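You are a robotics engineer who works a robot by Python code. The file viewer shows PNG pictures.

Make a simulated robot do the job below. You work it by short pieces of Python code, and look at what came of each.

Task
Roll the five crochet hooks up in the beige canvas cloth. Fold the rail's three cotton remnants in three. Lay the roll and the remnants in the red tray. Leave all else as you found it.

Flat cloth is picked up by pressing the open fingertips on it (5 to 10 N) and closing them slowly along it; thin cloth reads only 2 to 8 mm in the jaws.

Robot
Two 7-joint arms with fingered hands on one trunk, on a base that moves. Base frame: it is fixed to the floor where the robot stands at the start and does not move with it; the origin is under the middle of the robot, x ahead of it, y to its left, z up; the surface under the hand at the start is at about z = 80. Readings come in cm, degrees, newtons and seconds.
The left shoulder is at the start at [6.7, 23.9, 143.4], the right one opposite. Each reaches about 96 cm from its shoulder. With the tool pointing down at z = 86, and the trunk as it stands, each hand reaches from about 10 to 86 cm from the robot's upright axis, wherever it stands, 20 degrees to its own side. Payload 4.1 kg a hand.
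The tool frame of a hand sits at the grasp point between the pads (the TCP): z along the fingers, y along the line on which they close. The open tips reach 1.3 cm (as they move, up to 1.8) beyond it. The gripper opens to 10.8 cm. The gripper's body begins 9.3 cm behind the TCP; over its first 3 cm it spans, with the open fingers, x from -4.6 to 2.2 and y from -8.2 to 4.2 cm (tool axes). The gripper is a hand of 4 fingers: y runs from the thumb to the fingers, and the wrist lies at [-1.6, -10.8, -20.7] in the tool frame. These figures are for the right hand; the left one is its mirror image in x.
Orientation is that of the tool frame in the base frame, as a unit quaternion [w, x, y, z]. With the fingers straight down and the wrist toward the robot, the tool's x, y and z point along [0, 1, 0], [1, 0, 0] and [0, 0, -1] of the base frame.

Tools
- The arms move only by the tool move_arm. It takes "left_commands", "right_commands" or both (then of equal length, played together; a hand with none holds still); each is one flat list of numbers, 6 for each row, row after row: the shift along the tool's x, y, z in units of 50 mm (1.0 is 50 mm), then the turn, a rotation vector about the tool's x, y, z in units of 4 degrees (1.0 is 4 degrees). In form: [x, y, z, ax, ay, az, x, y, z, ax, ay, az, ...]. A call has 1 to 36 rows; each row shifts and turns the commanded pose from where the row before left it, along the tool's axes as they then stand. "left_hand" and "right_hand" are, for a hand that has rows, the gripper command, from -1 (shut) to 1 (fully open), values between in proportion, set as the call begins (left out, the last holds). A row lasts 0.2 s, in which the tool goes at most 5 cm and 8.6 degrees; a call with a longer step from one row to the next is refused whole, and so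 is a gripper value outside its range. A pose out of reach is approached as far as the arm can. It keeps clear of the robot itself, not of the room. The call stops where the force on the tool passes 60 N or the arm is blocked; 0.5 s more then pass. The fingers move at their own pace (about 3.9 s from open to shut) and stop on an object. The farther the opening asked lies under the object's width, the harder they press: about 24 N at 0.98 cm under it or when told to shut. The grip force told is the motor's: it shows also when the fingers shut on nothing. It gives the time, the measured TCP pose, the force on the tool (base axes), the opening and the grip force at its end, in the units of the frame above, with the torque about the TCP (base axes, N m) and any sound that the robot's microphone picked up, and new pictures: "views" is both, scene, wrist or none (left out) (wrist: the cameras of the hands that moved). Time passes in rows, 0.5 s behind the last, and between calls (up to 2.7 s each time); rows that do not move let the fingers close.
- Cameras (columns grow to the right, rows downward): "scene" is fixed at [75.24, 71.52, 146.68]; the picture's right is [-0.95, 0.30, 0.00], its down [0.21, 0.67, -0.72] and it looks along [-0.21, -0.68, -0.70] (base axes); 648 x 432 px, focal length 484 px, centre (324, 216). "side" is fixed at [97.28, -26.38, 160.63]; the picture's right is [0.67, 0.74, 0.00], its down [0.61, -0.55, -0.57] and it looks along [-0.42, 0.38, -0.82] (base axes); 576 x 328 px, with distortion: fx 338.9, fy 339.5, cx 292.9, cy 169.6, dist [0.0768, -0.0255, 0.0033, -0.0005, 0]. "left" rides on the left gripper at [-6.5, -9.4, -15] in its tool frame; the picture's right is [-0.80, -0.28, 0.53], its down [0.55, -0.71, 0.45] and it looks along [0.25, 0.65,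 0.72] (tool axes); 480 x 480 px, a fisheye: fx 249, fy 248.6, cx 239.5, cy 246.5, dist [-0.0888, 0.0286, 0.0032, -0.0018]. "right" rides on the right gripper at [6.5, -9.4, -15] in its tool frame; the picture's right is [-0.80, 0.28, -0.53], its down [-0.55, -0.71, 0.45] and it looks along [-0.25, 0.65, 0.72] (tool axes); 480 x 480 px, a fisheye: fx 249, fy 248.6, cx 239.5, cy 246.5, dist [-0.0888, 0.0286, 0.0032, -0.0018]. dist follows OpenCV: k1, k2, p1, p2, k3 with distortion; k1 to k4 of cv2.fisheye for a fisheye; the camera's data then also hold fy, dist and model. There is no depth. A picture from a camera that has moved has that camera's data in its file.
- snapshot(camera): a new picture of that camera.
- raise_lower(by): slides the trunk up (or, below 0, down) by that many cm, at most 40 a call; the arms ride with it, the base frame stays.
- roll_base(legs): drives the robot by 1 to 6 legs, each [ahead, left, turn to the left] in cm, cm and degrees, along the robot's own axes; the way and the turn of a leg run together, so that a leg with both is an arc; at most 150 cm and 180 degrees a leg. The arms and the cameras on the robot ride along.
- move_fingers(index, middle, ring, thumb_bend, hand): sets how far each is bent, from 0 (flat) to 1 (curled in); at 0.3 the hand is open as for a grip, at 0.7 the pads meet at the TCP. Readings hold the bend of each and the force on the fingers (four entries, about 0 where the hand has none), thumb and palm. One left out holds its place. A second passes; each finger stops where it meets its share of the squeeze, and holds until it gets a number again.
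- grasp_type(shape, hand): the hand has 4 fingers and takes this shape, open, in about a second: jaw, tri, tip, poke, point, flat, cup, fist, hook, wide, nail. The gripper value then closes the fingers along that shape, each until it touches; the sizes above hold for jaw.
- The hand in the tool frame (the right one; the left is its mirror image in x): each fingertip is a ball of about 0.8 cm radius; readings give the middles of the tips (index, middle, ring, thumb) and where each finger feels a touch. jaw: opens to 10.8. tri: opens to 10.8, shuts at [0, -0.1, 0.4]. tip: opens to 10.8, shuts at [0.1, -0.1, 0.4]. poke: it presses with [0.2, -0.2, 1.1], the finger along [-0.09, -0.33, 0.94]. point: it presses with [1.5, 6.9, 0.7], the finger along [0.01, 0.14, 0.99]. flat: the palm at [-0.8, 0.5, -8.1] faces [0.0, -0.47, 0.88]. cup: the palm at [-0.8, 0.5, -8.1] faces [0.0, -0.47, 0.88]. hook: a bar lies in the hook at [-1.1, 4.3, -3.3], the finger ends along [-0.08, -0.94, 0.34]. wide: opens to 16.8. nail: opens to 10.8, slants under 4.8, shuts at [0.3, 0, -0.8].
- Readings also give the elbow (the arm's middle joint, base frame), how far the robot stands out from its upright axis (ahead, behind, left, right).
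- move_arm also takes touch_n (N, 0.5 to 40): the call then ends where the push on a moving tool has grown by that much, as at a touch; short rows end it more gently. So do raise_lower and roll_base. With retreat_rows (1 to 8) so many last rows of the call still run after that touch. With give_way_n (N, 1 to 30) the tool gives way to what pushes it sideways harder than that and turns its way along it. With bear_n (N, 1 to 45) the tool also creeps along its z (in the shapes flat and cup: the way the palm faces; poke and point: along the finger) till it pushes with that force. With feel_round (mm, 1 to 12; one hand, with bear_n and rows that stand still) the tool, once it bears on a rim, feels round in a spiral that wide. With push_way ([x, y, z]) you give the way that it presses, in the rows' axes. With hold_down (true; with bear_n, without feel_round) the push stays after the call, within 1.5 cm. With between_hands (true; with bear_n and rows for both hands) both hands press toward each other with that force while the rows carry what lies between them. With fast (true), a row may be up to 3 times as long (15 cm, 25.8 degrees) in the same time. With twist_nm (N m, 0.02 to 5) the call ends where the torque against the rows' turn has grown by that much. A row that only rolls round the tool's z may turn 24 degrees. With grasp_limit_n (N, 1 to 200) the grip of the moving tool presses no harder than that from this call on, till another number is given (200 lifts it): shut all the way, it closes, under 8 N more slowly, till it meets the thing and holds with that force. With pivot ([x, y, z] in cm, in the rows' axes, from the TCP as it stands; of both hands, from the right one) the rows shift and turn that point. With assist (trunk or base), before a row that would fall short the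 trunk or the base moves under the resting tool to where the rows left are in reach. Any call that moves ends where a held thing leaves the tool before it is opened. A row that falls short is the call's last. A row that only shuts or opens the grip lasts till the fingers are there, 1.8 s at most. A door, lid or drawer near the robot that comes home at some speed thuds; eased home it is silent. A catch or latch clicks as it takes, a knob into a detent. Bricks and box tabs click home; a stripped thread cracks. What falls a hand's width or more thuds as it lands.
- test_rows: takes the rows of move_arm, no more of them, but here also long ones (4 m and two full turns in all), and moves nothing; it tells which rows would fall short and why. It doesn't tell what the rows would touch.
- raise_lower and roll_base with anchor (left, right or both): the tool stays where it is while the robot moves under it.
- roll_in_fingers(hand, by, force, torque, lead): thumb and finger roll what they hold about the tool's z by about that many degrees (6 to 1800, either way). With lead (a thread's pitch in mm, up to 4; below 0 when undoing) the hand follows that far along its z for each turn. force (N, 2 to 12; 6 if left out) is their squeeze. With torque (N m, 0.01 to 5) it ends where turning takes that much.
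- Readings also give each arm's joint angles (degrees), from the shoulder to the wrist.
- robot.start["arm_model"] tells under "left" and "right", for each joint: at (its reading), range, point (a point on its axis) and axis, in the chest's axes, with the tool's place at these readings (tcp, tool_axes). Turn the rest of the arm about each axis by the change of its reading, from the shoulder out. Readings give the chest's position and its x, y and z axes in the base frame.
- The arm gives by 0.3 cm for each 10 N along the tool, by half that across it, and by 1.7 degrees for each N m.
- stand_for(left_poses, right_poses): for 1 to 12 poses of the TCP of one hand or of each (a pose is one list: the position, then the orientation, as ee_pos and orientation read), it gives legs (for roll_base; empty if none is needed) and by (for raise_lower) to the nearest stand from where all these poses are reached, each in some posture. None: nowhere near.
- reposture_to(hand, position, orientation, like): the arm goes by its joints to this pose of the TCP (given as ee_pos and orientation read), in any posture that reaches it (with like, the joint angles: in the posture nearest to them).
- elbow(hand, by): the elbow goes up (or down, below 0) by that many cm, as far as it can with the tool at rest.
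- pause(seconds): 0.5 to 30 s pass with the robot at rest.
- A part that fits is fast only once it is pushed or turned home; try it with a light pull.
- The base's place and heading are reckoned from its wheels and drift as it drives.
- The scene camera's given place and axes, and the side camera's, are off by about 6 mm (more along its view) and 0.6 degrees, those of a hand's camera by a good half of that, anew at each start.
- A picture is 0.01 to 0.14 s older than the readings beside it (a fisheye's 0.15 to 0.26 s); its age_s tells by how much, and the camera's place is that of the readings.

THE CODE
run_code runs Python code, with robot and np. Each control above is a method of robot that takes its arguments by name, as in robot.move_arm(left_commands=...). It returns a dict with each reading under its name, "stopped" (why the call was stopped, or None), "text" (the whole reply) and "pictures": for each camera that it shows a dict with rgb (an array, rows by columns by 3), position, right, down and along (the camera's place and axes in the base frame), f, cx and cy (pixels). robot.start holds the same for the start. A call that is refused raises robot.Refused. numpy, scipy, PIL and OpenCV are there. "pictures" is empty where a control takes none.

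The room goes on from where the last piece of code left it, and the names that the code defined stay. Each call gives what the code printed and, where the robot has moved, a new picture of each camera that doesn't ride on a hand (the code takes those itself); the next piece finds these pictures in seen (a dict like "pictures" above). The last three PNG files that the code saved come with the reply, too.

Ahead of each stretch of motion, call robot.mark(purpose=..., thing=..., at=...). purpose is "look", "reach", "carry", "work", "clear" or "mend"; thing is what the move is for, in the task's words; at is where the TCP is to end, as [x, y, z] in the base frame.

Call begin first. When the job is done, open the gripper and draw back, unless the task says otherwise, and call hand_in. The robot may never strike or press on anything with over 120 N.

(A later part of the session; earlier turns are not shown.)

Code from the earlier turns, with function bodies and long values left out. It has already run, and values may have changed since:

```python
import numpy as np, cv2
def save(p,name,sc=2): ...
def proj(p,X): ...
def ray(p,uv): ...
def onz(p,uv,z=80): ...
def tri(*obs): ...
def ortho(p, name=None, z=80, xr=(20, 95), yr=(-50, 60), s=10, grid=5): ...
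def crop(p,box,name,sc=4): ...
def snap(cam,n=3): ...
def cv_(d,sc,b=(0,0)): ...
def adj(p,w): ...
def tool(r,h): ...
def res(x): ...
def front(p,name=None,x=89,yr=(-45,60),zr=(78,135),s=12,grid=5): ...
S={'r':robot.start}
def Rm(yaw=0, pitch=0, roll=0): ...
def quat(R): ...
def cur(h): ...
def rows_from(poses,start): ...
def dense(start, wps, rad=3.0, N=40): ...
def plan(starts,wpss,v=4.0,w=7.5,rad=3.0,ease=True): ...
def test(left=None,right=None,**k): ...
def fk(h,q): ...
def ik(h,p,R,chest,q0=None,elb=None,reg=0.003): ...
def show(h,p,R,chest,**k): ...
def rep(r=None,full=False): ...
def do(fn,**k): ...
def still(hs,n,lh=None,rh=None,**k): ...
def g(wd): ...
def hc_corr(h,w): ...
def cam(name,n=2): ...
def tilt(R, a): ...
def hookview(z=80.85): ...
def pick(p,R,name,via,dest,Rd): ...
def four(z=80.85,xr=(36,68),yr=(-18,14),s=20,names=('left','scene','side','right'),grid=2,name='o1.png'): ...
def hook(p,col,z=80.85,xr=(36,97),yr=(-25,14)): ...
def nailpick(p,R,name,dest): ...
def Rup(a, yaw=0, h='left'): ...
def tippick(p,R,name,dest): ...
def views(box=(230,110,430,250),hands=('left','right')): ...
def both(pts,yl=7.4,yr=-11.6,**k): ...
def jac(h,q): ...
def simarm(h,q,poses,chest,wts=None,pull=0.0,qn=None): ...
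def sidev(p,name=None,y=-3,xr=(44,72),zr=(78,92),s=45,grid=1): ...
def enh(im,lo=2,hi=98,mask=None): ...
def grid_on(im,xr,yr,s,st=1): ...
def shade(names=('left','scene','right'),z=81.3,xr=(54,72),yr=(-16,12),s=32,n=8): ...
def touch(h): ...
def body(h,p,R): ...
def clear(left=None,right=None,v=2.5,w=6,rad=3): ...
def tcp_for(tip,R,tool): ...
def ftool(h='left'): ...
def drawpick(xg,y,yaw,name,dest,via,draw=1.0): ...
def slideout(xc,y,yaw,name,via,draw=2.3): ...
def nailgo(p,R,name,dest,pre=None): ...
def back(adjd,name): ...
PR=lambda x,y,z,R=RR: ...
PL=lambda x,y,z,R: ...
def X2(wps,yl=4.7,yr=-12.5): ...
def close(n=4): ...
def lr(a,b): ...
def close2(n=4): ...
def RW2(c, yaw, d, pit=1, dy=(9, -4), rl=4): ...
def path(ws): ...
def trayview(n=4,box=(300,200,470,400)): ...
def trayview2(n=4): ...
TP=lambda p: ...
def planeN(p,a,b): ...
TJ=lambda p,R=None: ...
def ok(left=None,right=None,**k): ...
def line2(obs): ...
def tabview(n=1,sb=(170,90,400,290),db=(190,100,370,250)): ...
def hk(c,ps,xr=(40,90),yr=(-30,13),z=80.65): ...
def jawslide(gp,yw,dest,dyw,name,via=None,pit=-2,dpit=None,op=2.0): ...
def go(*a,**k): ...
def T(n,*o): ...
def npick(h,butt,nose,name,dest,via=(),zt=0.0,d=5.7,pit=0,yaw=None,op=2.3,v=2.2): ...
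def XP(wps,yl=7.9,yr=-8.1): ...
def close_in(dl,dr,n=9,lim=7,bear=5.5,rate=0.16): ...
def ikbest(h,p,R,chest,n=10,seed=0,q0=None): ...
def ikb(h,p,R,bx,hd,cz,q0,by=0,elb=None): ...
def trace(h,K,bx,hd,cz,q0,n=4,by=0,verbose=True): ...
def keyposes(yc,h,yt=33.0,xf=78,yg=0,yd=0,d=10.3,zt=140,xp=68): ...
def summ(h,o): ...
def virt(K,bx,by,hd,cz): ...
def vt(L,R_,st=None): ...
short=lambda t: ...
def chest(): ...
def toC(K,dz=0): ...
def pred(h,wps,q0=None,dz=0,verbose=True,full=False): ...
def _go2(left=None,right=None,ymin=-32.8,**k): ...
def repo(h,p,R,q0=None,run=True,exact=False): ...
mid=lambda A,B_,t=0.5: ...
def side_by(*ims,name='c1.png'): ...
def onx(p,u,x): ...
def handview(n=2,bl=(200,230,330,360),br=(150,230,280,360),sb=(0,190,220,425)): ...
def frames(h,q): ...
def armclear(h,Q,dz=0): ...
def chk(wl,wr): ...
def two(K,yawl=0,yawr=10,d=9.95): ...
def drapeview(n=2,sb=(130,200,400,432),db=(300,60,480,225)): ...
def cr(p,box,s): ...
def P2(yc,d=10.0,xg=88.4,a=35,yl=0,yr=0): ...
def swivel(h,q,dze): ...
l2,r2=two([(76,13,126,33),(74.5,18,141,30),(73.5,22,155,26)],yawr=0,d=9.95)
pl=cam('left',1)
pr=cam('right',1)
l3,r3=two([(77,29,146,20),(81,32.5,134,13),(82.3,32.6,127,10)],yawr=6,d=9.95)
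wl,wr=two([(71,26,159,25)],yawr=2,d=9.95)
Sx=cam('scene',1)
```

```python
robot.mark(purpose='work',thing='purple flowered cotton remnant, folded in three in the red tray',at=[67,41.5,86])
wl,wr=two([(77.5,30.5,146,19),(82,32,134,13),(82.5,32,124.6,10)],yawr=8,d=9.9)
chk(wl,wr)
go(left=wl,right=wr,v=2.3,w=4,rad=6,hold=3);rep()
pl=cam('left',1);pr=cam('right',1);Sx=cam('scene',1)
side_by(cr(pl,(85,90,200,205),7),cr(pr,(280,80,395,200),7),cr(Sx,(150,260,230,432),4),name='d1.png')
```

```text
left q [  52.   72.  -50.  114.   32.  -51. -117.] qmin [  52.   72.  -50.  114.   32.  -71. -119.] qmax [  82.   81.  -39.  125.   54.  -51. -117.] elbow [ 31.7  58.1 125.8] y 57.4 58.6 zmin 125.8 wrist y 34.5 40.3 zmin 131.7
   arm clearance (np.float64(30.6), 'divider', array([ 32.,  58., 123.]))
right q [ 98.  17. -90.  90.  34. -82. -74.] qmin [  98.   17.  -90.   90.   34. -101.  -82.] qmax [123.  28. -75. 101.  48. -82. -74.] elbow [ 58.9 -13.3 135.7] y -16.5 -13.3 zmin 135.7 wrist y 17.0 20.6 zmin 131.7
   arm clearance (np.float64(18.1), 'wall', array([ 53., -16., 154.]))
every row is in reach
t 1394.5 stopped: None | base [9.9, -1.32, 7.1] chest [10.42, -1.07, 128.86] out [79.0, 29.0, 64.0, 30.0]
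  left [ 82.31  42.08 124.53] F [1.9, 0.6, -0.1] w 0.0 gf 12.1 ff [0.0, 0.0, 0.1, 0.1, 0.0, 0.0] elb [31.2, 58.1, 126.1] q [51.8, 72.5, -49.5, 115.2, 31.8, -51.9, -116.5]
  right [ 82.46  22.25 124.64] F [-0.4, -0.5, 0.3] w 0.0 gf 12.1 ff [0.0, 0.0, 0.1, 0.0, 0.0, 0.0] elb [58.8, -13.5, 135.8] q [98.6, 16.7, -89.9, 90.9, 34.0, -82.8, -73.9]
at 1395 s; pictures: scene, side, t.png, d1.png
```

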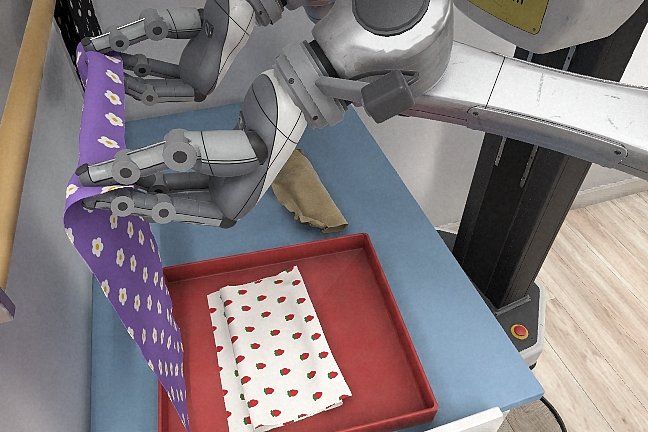

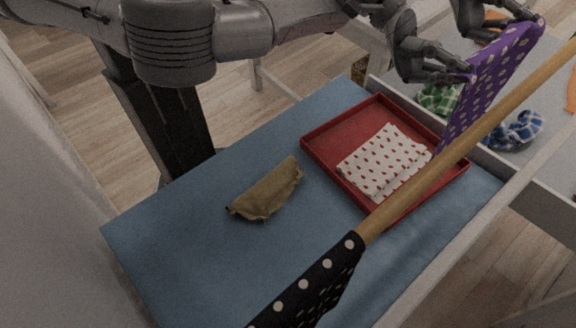

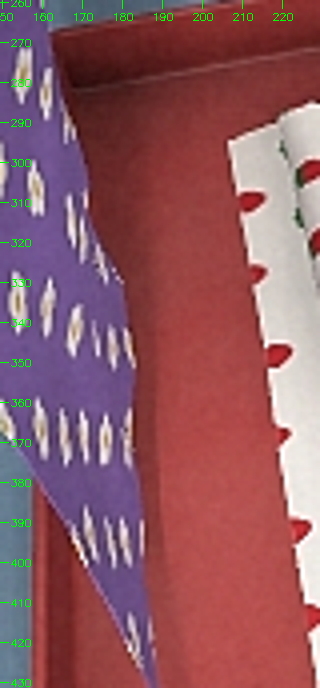

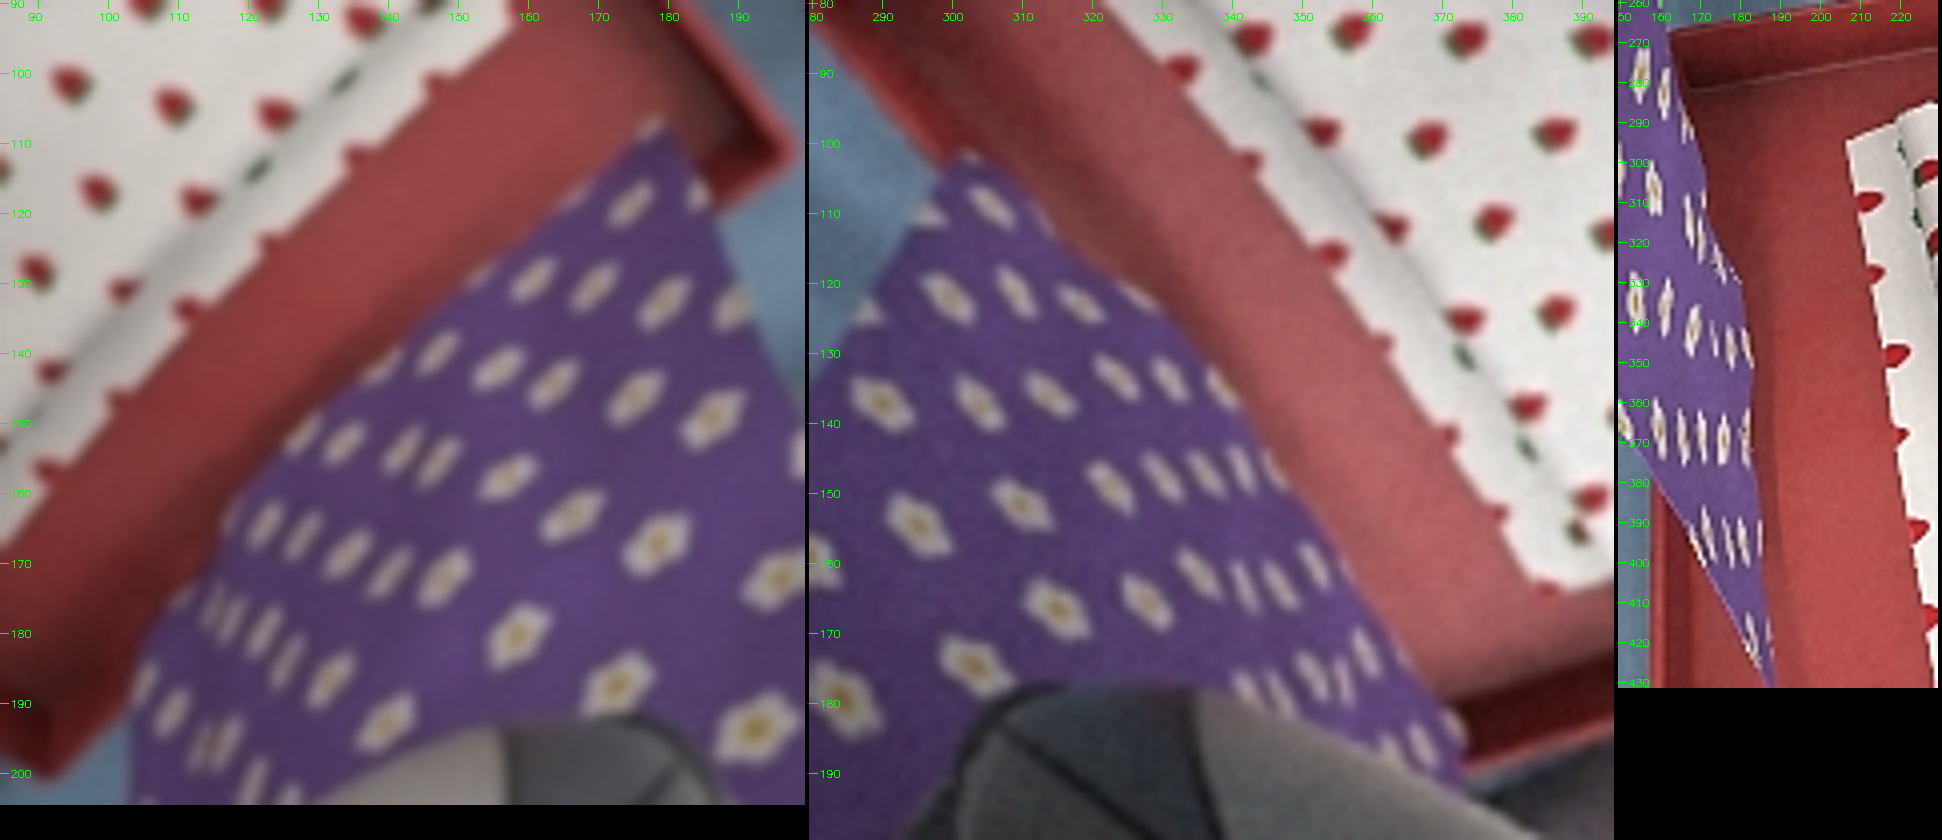

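```python
for a,b in (((178,107.5),(372,183)),((174.5,118.5),(367,187)),((105,187),(305.5,109)),((127,151.5),(338.5,135)),((138.5,141.5),(346.5,146))): print(tri((pl,a),(pr,b)))
print(onz(pr,(302,101),84).round(1))
```

```text
(array([84.13, 43.98, 84.2 ]), [0.12, 0.12])
(array([84.46, 42.34, 87.32]), [0.05, 0.05])
(array([84.73, 21.19, 86.5 ]), [0.02, 0.02])
(array([83.79, 29.98, 84.15]), [0.0, 0.0])
(array([84.13, 33.16, 83.79]), [0.09, 0.09])
[85.  19.9 84. ]
at 1395 s; pictures: none, as the robot has not moved
```

```python
wl,wr=two([(82.0,31.9,122.1,10),(79.8,31.9,121.1,10),(73.8,31.9,119.3,9)],yawr=9,d=9.85)
go(left=wl,right=wr,v=1.0,w=4,rad=1);rep()
pl=cam('left',2);pr=cam('right',2);Sx=cam('scene',2)
side_by(cr(pl,(150,110,240,200),6),cr(pr,(245,95,335,185),6),cr(Sx,(165,265,275,432),5),name='d1.png')
```

```text
t 1398.6 stopped: None | base [9.9, -1.32, 7.1] chest [10.34, -1.06, 128.96] out [70.0, 29.0, 67.0, 31.0]
  left [ 73.81  41.77 119.3 ] F [1.8, 0.3, -1.8] w 0.0 gf 11.9 ff [0.1, 0.1, 0.0, 0.1, 0.0, 0.1] elb [24.2, 60.3, 124.7] q [36.1, 78.8, -45.4, 128.2, 20.2, -51.6, -107.5]
  right [ 73.78  22.04 119.33] F [2.0, -1.5, 1.0] w 0.0 gf 12.1 ff [0.0, 0.0, 0.0, 0.0, 0.1, 0.0] elb [58.8, -12.8, 133.2] q [95.5, 14.5, -92.3, 103.6, 31.0, -93.4, -64.8]
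at 1399 s; pictures: scene, side, t.png, d1.png
```

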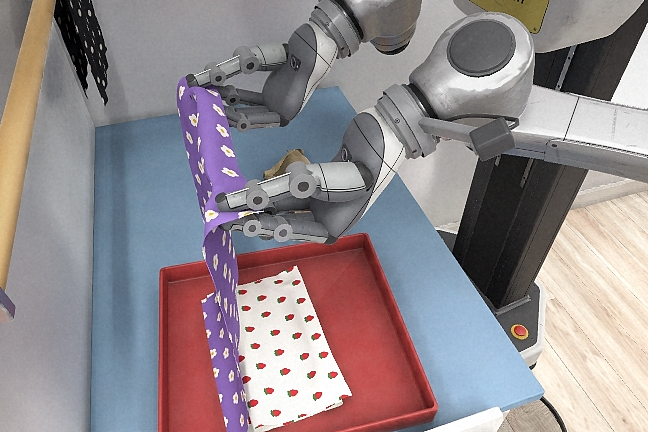

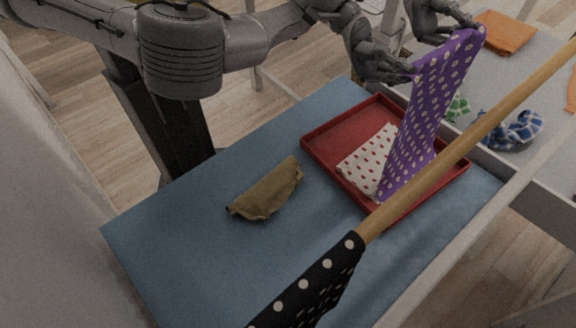

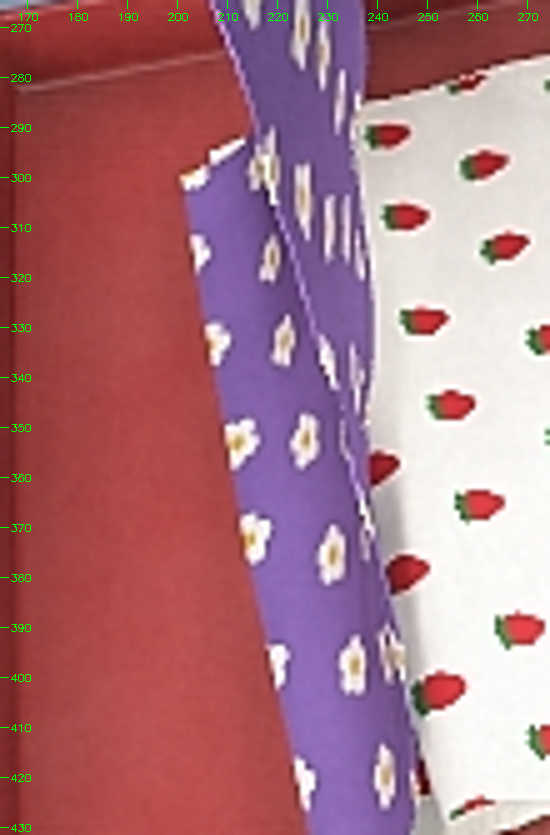

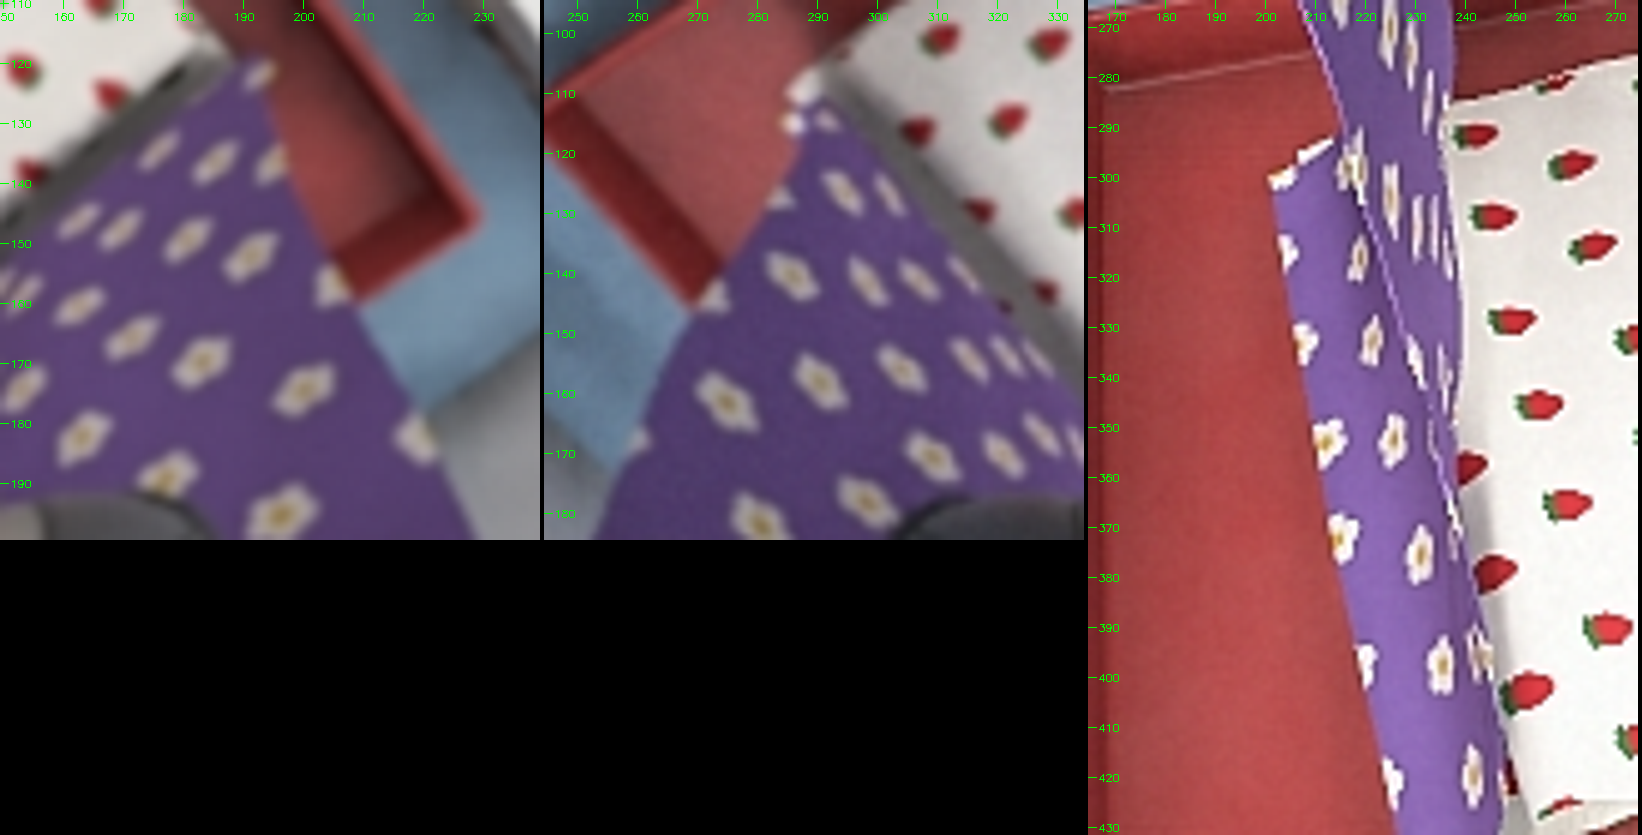

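```python
wl,wr=two([(69.5,31.8,114.6,5),(64.7,31.7,109.2,1),(72.5,31.6,101.6,-7)],yawr=11,d=9.85)
chk(wl,wr)
go(left=wl[:2],right=wr[:2],v=1.5,w=4);go(left=wl[2:],right=wr[2:],v=1.5,w=4);rep()
pl,pr,sd,Sx=drapeview(sb=(170,200,400,432))
```

```text
left q [  33.   71.  -55.  120.   23.  -52. -113.] qmin [  22.   71.  -55.  120.   13.  -52. -113.] qmax [  35.   83.  -45.  135.   23.  -51. -103.] elbow [ 25.5  59.1 118.8] y 59.1 61.4 zmin 118.8 wrist y 39.8 40.0 zmin 114.9
   arm clearance (np.float64(21.6), 'divider', array([ 43.,  44., 112.]))
right q [ 84.  11. -98.  97.  33. -82. -65.] qmin [ 84.  10. -98.  97.  31. -97. -65.] qmax [ 95.  14. -93. 110.  33. -82. -59.] elbow [ 58.4 -12.7 124.3] y -12.7 -11.0 zmin 124.3 wrist y 19.4 20.1 zmin 114.9
   arm clearance (np.float64(21.1), 'wall', array([ 58., -14., 122.]))
every row is in reach
t 1404.6 stopped: None | base [9.9, -1.32, 7.1] chest [10.33, -1.07, 128.84] out [69.0, 29.0, 66.0, 31.0]
  left [ 72.56  41.51 101.61] F [1.8, -0.2, 0.9] w 0.0 gf 12.0 ff [0.0, 0.0, 0.1, 0.0, 0.1, 0.0] elb [25.2, 58.9, 119.1] q [32.3, 71.4, -55.2, 120.9, 22.6, -51.7, -112.5]
  right [ 72.45  21.77 101.58] F [1.2, -1.2, 1.2] w 0.0 gf 12.0 ff [0.1, 0.0, 0.0, 0.1, 0.0, 0.0] elb [58.3, -13.1, 124.2] q [83.7, 10.8, -97.9, 97.4, 32.6, -82.5, -65.3]
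at 1405 s; pictures: scene, side, t.png, c1.png, l.png
```

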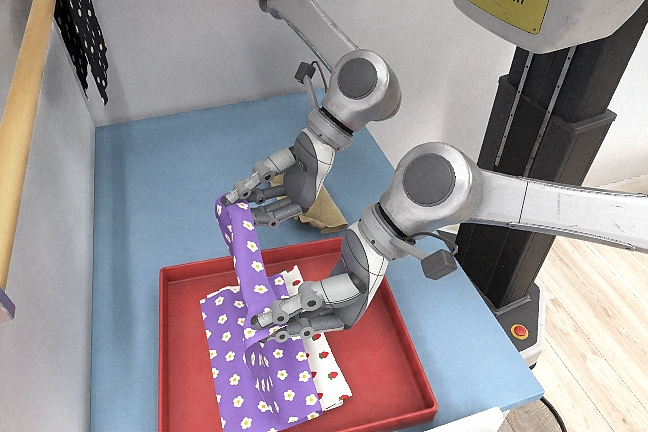

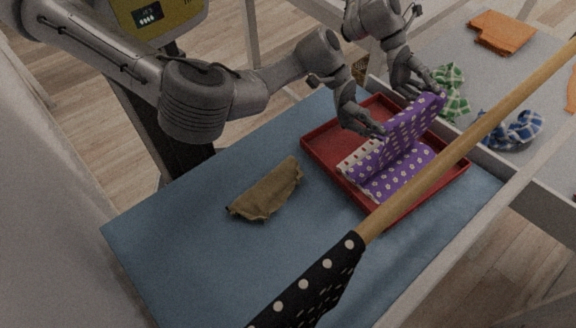

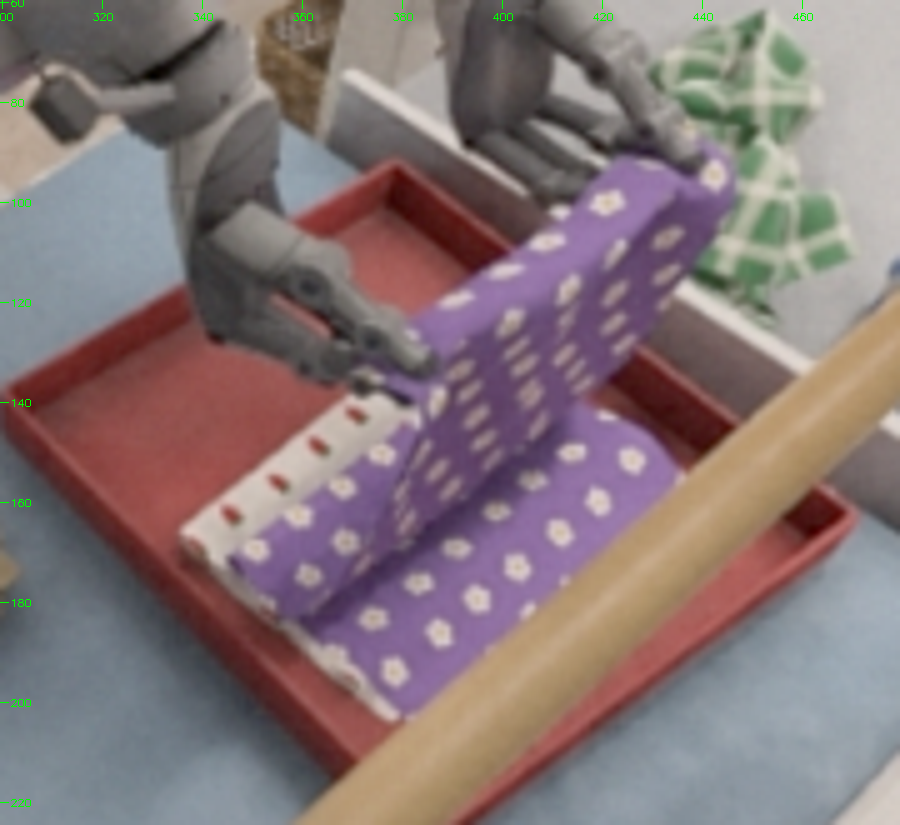

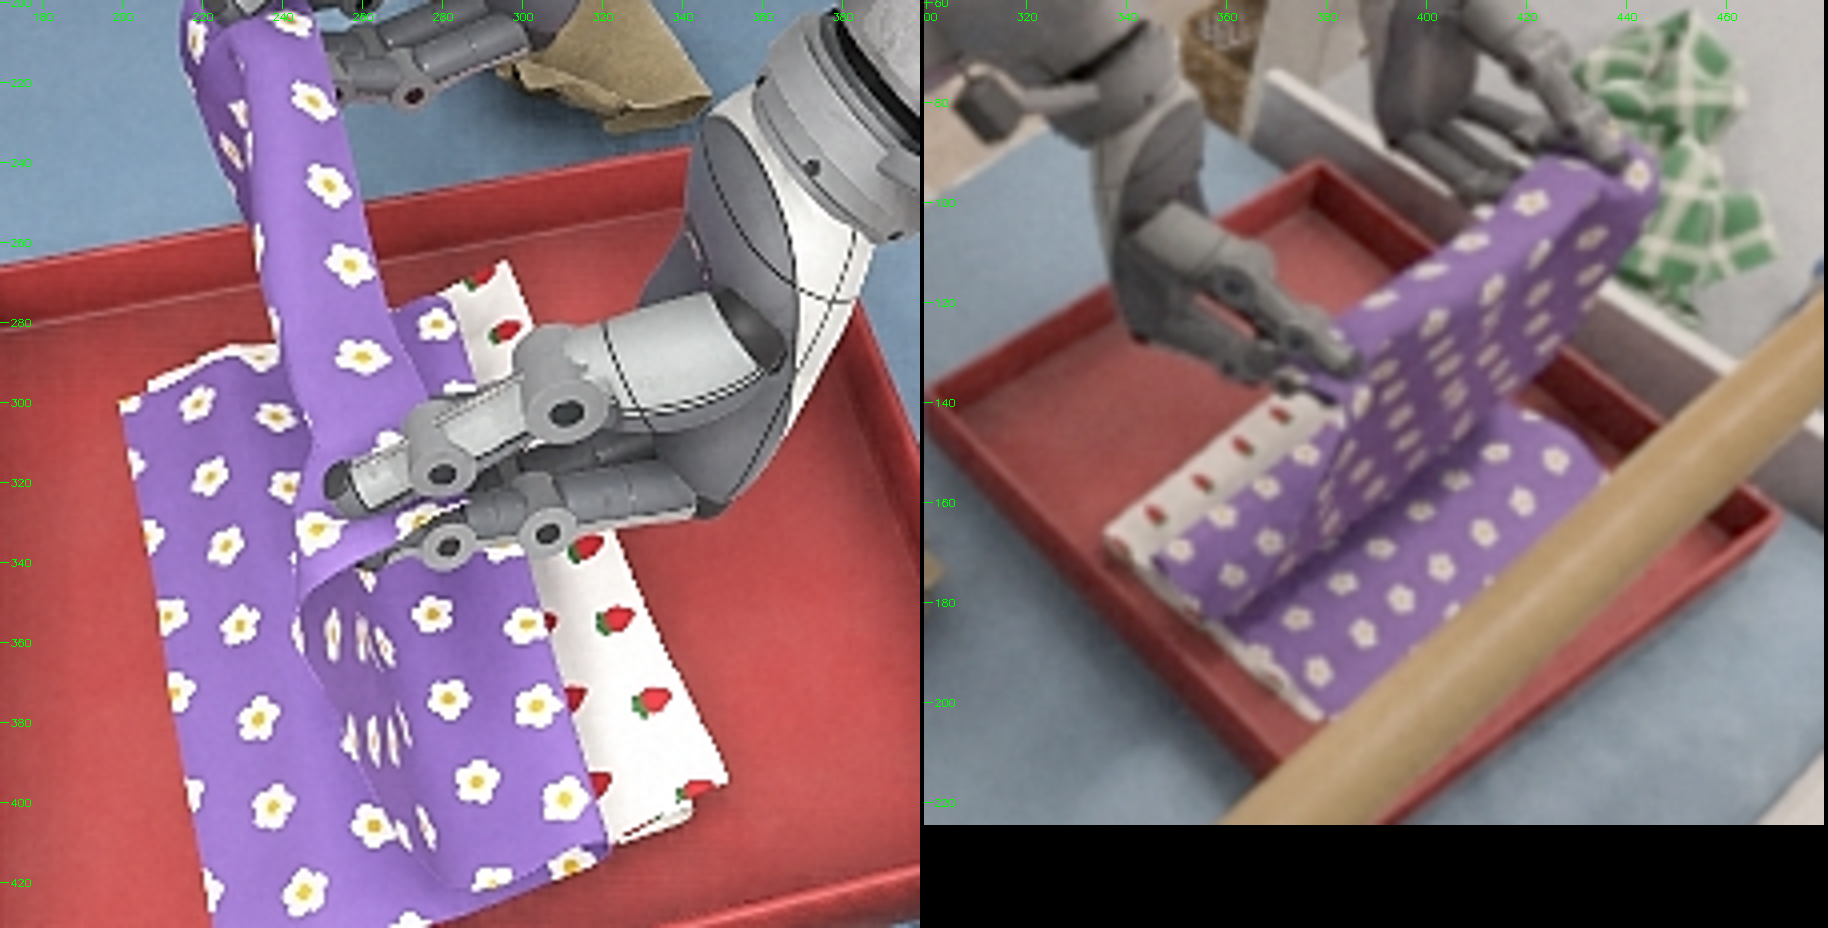

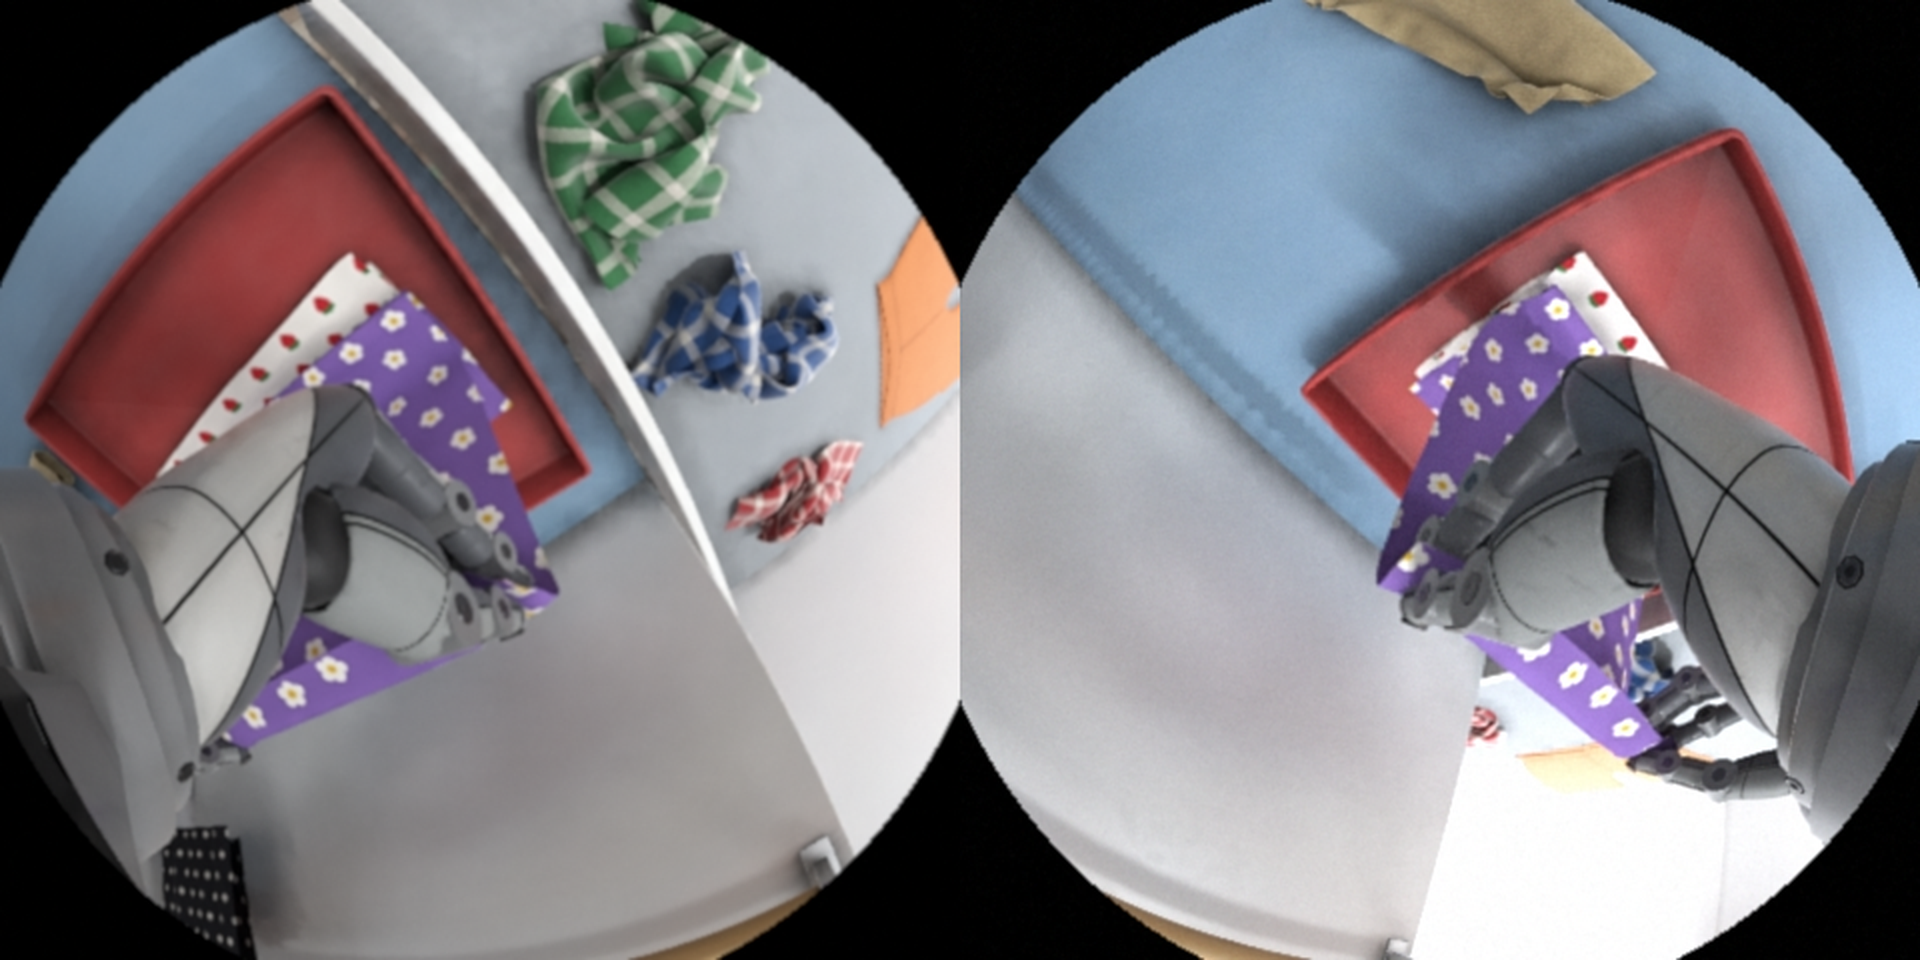

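```python
print('fold R',tri((Sx,(281,274)),(sd,(346,171))),tri((Sx,(281,274)),(pr,(298,142.5))),'fold L',tri((Sx,(321.5,410)),(pl,(204,146))))
print('edge R',onz(Sx,(199,300),80.7).round(1),onz(Sx,(222,428),80.7).round(1),'edge L',onz(pl,(255,202),80.7).round(1))
```

```text
fold R (array([66.54, 20.09, 81.92]), [0.09, 0.09]) (array([66.37, 19.54, 81.26]), [0.01, 0.01]) fold L (array([67.14, 44.56, 82.7 ]), [0.07, 0.07])
edge R [80.4 20.2 80.7] [80.2 42.  80.7] edge L [80.2 44.4 80.7]
at 1405 s; pictures: none, as the robot has not moved
```

```python
wl,wr=two([(80.0,31.6,94.0,-15),(74,31.7,88.0,-27),(70.8,31.8,86.3,-36)],yawr=7,d=9.9)
chk(wl,wr)
go(left=wl[:1],right=wr[:1],v=1.5,w=4);go(left=wl[1:],right=wr[1:],v=1.3,w=4,rad=1.5);rep()
pl,pr,sd,Sx=drapeview(sb=(170,200,400,432))
```

```text
left q [  43.   63.  -68.  106.   52.  -60. -128.] qmin [  33.   61.  -68.  102.   24.  -60. -128.] qmax [  43.   70.  -56.  119.   52.  -50. -114.] elbow [ 31.9  56.1 117.4] y 55.4 58.8 zmin 116.1 wrist y 39.9 40.1 zmin 107.2
   arm clearance (np.float64(15.9), 'divider', array([ 60.,  40., 107.]))
right q [ 76.   4. -94.  77.  58. -70. -82.] qmin [ 76.   4. -98.  75.  33. -81. -82.] qmax [ 83.  11. -94.  95.  58. -69. -66.] elbow [ 55.9 -10.  118. ] y -12.7 -10.0 zmin 118.0 wrist y 19.8 22.2 zmin 107.2
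   arm clearance (np.float64(16.2), 'tray', array([ 55.,  19., 105.]))
every row is in reach
t 1409.8 stopped: None | base [9.9, -1.32, 7.1] chest [10.38, -1.07, 128.92] out [68.0, 29.0, 62.0, 31.0]
  left [70.8  41.67 86.32] F [0.8, 1.4, 0.3] w 0.0 gf 11.6 ff [0.0, 0.1, 0.0, 0.0, 0.0, 0.1] elb [31.7, 56.0, 118.0] q [43.2, 63.6, -68.6, 106.6, 52.1, -59.7, -127.4]
  right [70.84 21.88 86.37] F [0.5, -2.1, 0.8] w 0.0 gf 11.5 ff [0.0, 0.0, 0.0, 0.0, 0.0, 0.0] elb [55.8, -10.5, 118.1] q [75.6, 3.9, -94.1, 77.6, 57.6, -70.5, -81.3]
at 1410 s; pictures: scene, side, t.png, c1.png, l.png
```

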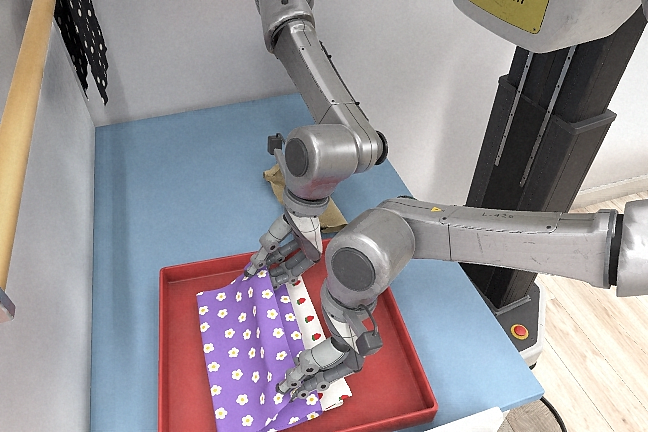

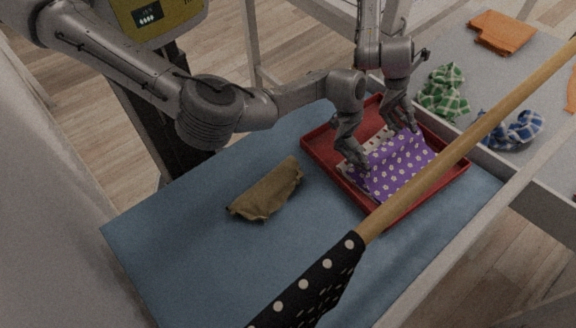

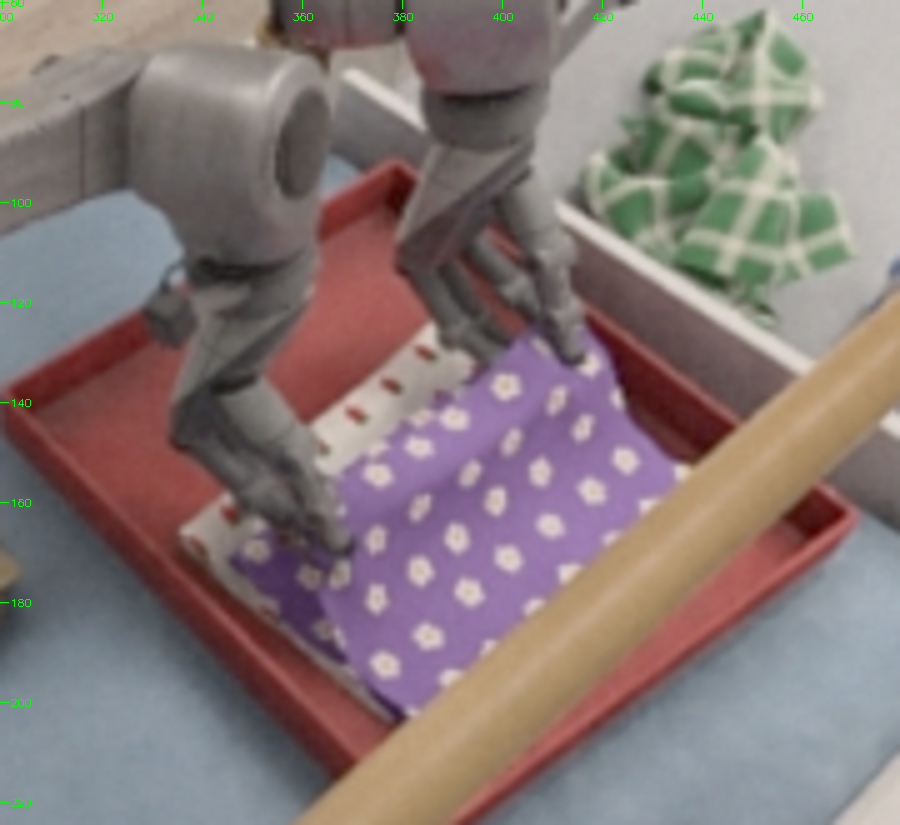

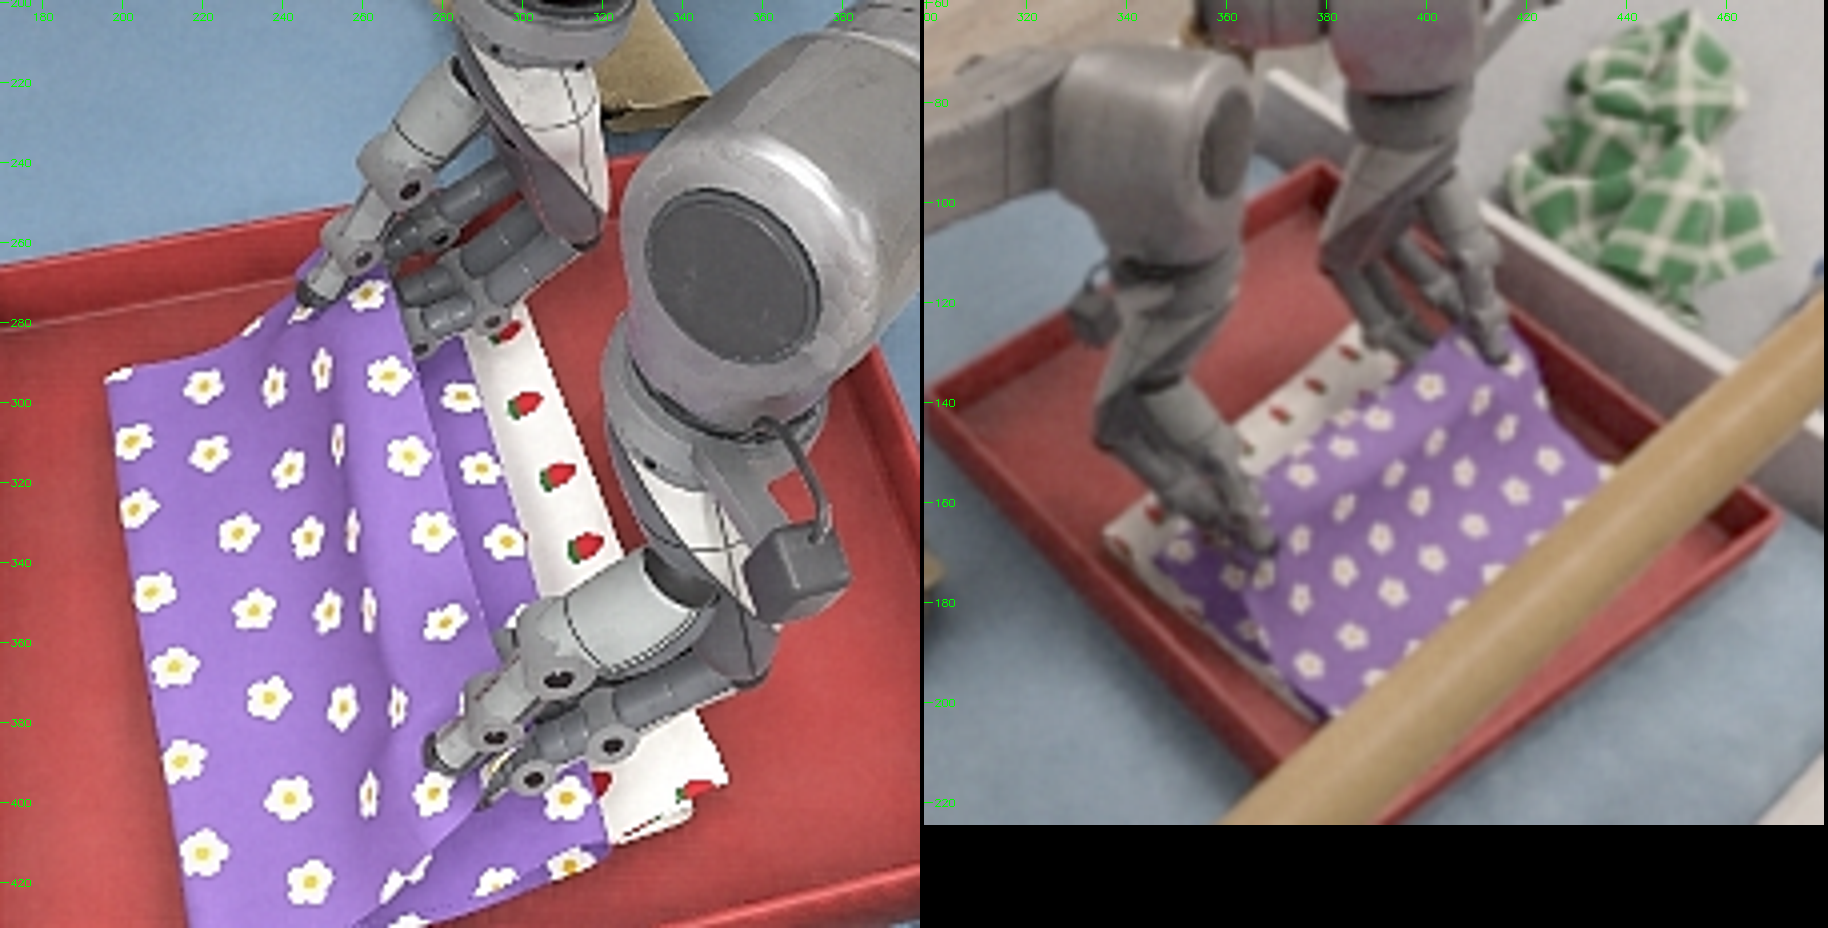

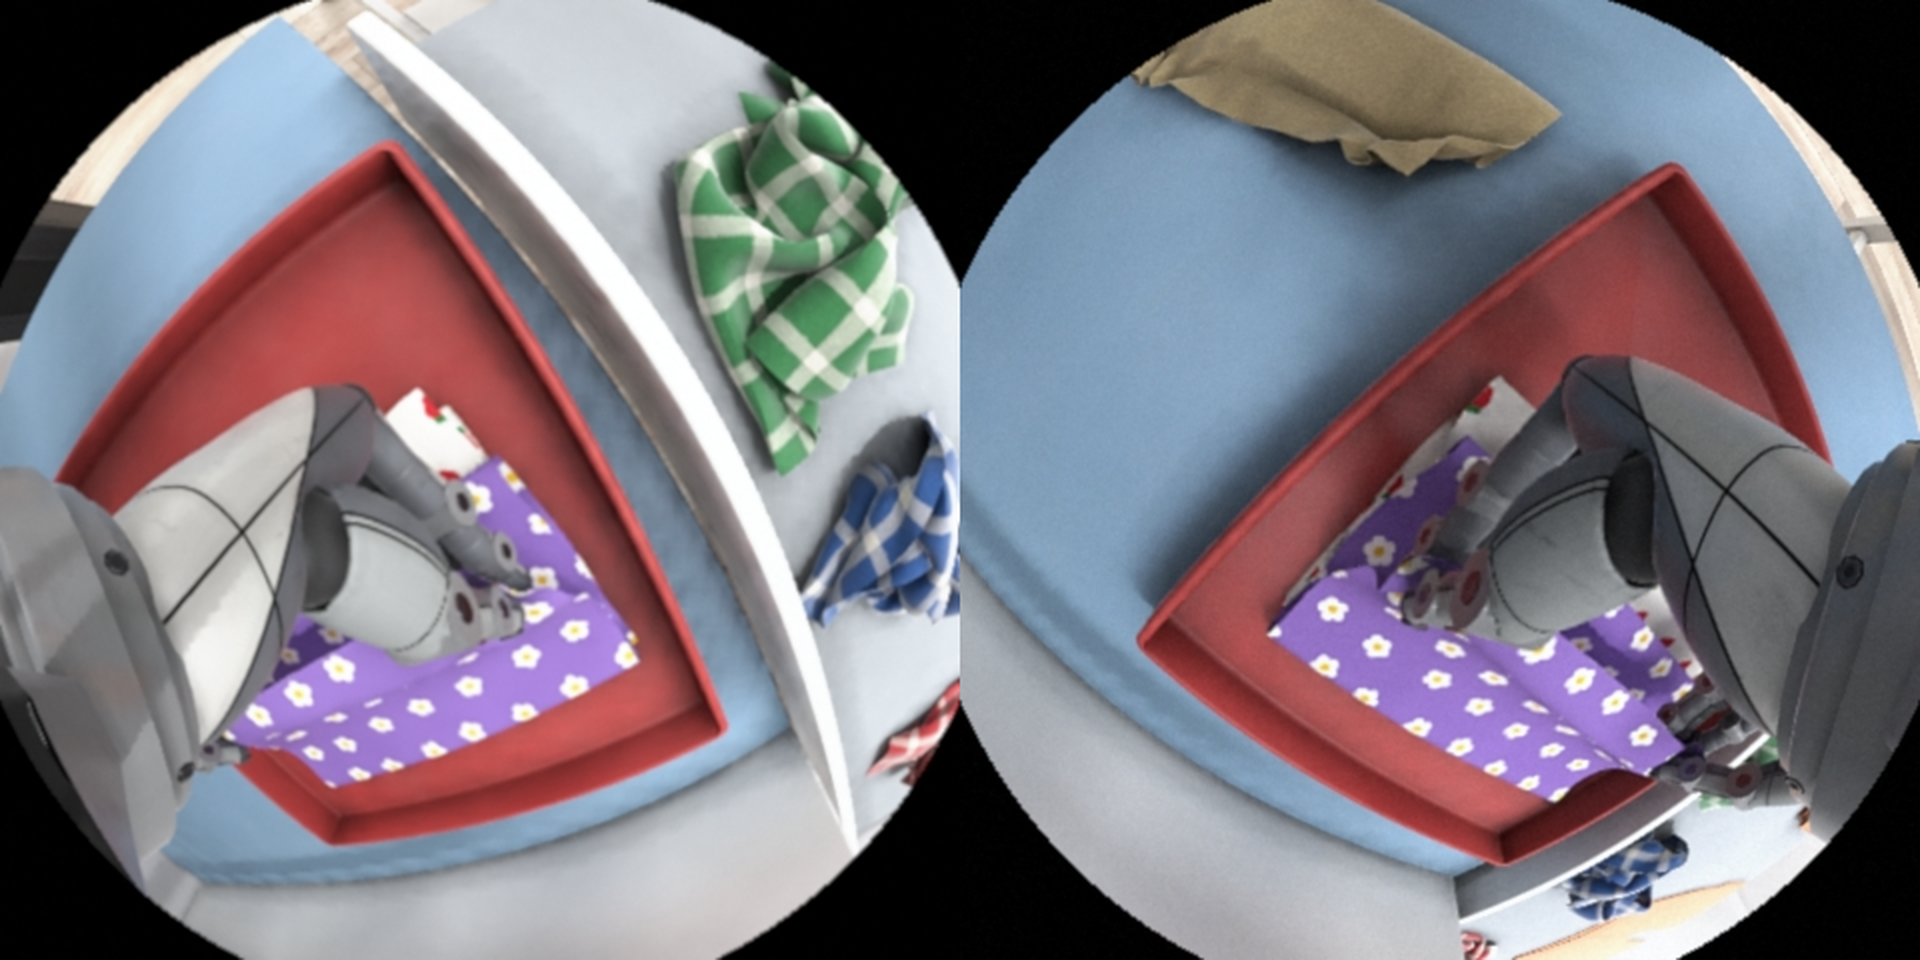

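```python
import inspect, linecache
rep()
print(cur('left'),cur('right'))
```

```text
t 1409.8 stopped: None | base [9.9, -1.32, 7.1] chest [10.38, -1.07, 128.92] out [68.0, 29.0, 62.0, 31.0]
  left [70.8  41.67 86.32] F [0.8, 1.4, 0.3] w 0.0 gf 11.6 ff [0.0, 0.1, 0.0, 0.0, 0.0, 0.1] elb [31.7, 56.0, 118.0] q [43.2, 63.6, -68.6, 106.6, 52.1, -59.7, -127.4]
  right [70.84 21.88 86.37] F [0.5, -2.1, 0.8] w 0.0 gf 11.5 ff [0.0, 0.0, 0.0, 0.0, 0.0, 0.0] elb [55.8, -10.5, 118.1] q [75.6, 3.9, -94.1, 77.6, 57.6, -70.5, -81.3]
(array([70.8 , 41.67, 86.32]), Rotation.from_matrix(array([[ 4.42322896e-03, -5.86239955e-01,  8.10125392e-01],
                            [-9.99989993e-01, -3.13628949e-03,  3.19032894e-03],
                            [ 6.70489457e-04, -8.10131396e-01, -5.86247961e-01]]))) (array([70.84, 21.88, 86.37]), Rotation.from_matrix(array([[ 0.12058131, -0.58620049,  0.8011424 ],
                            [-0.99269659, -0.06820186,  0.09950877],
                            [-0.00369269, -0.80729022, -0.59014309]])))
at 1410 s; pictures: none, as the robot has not moved
```

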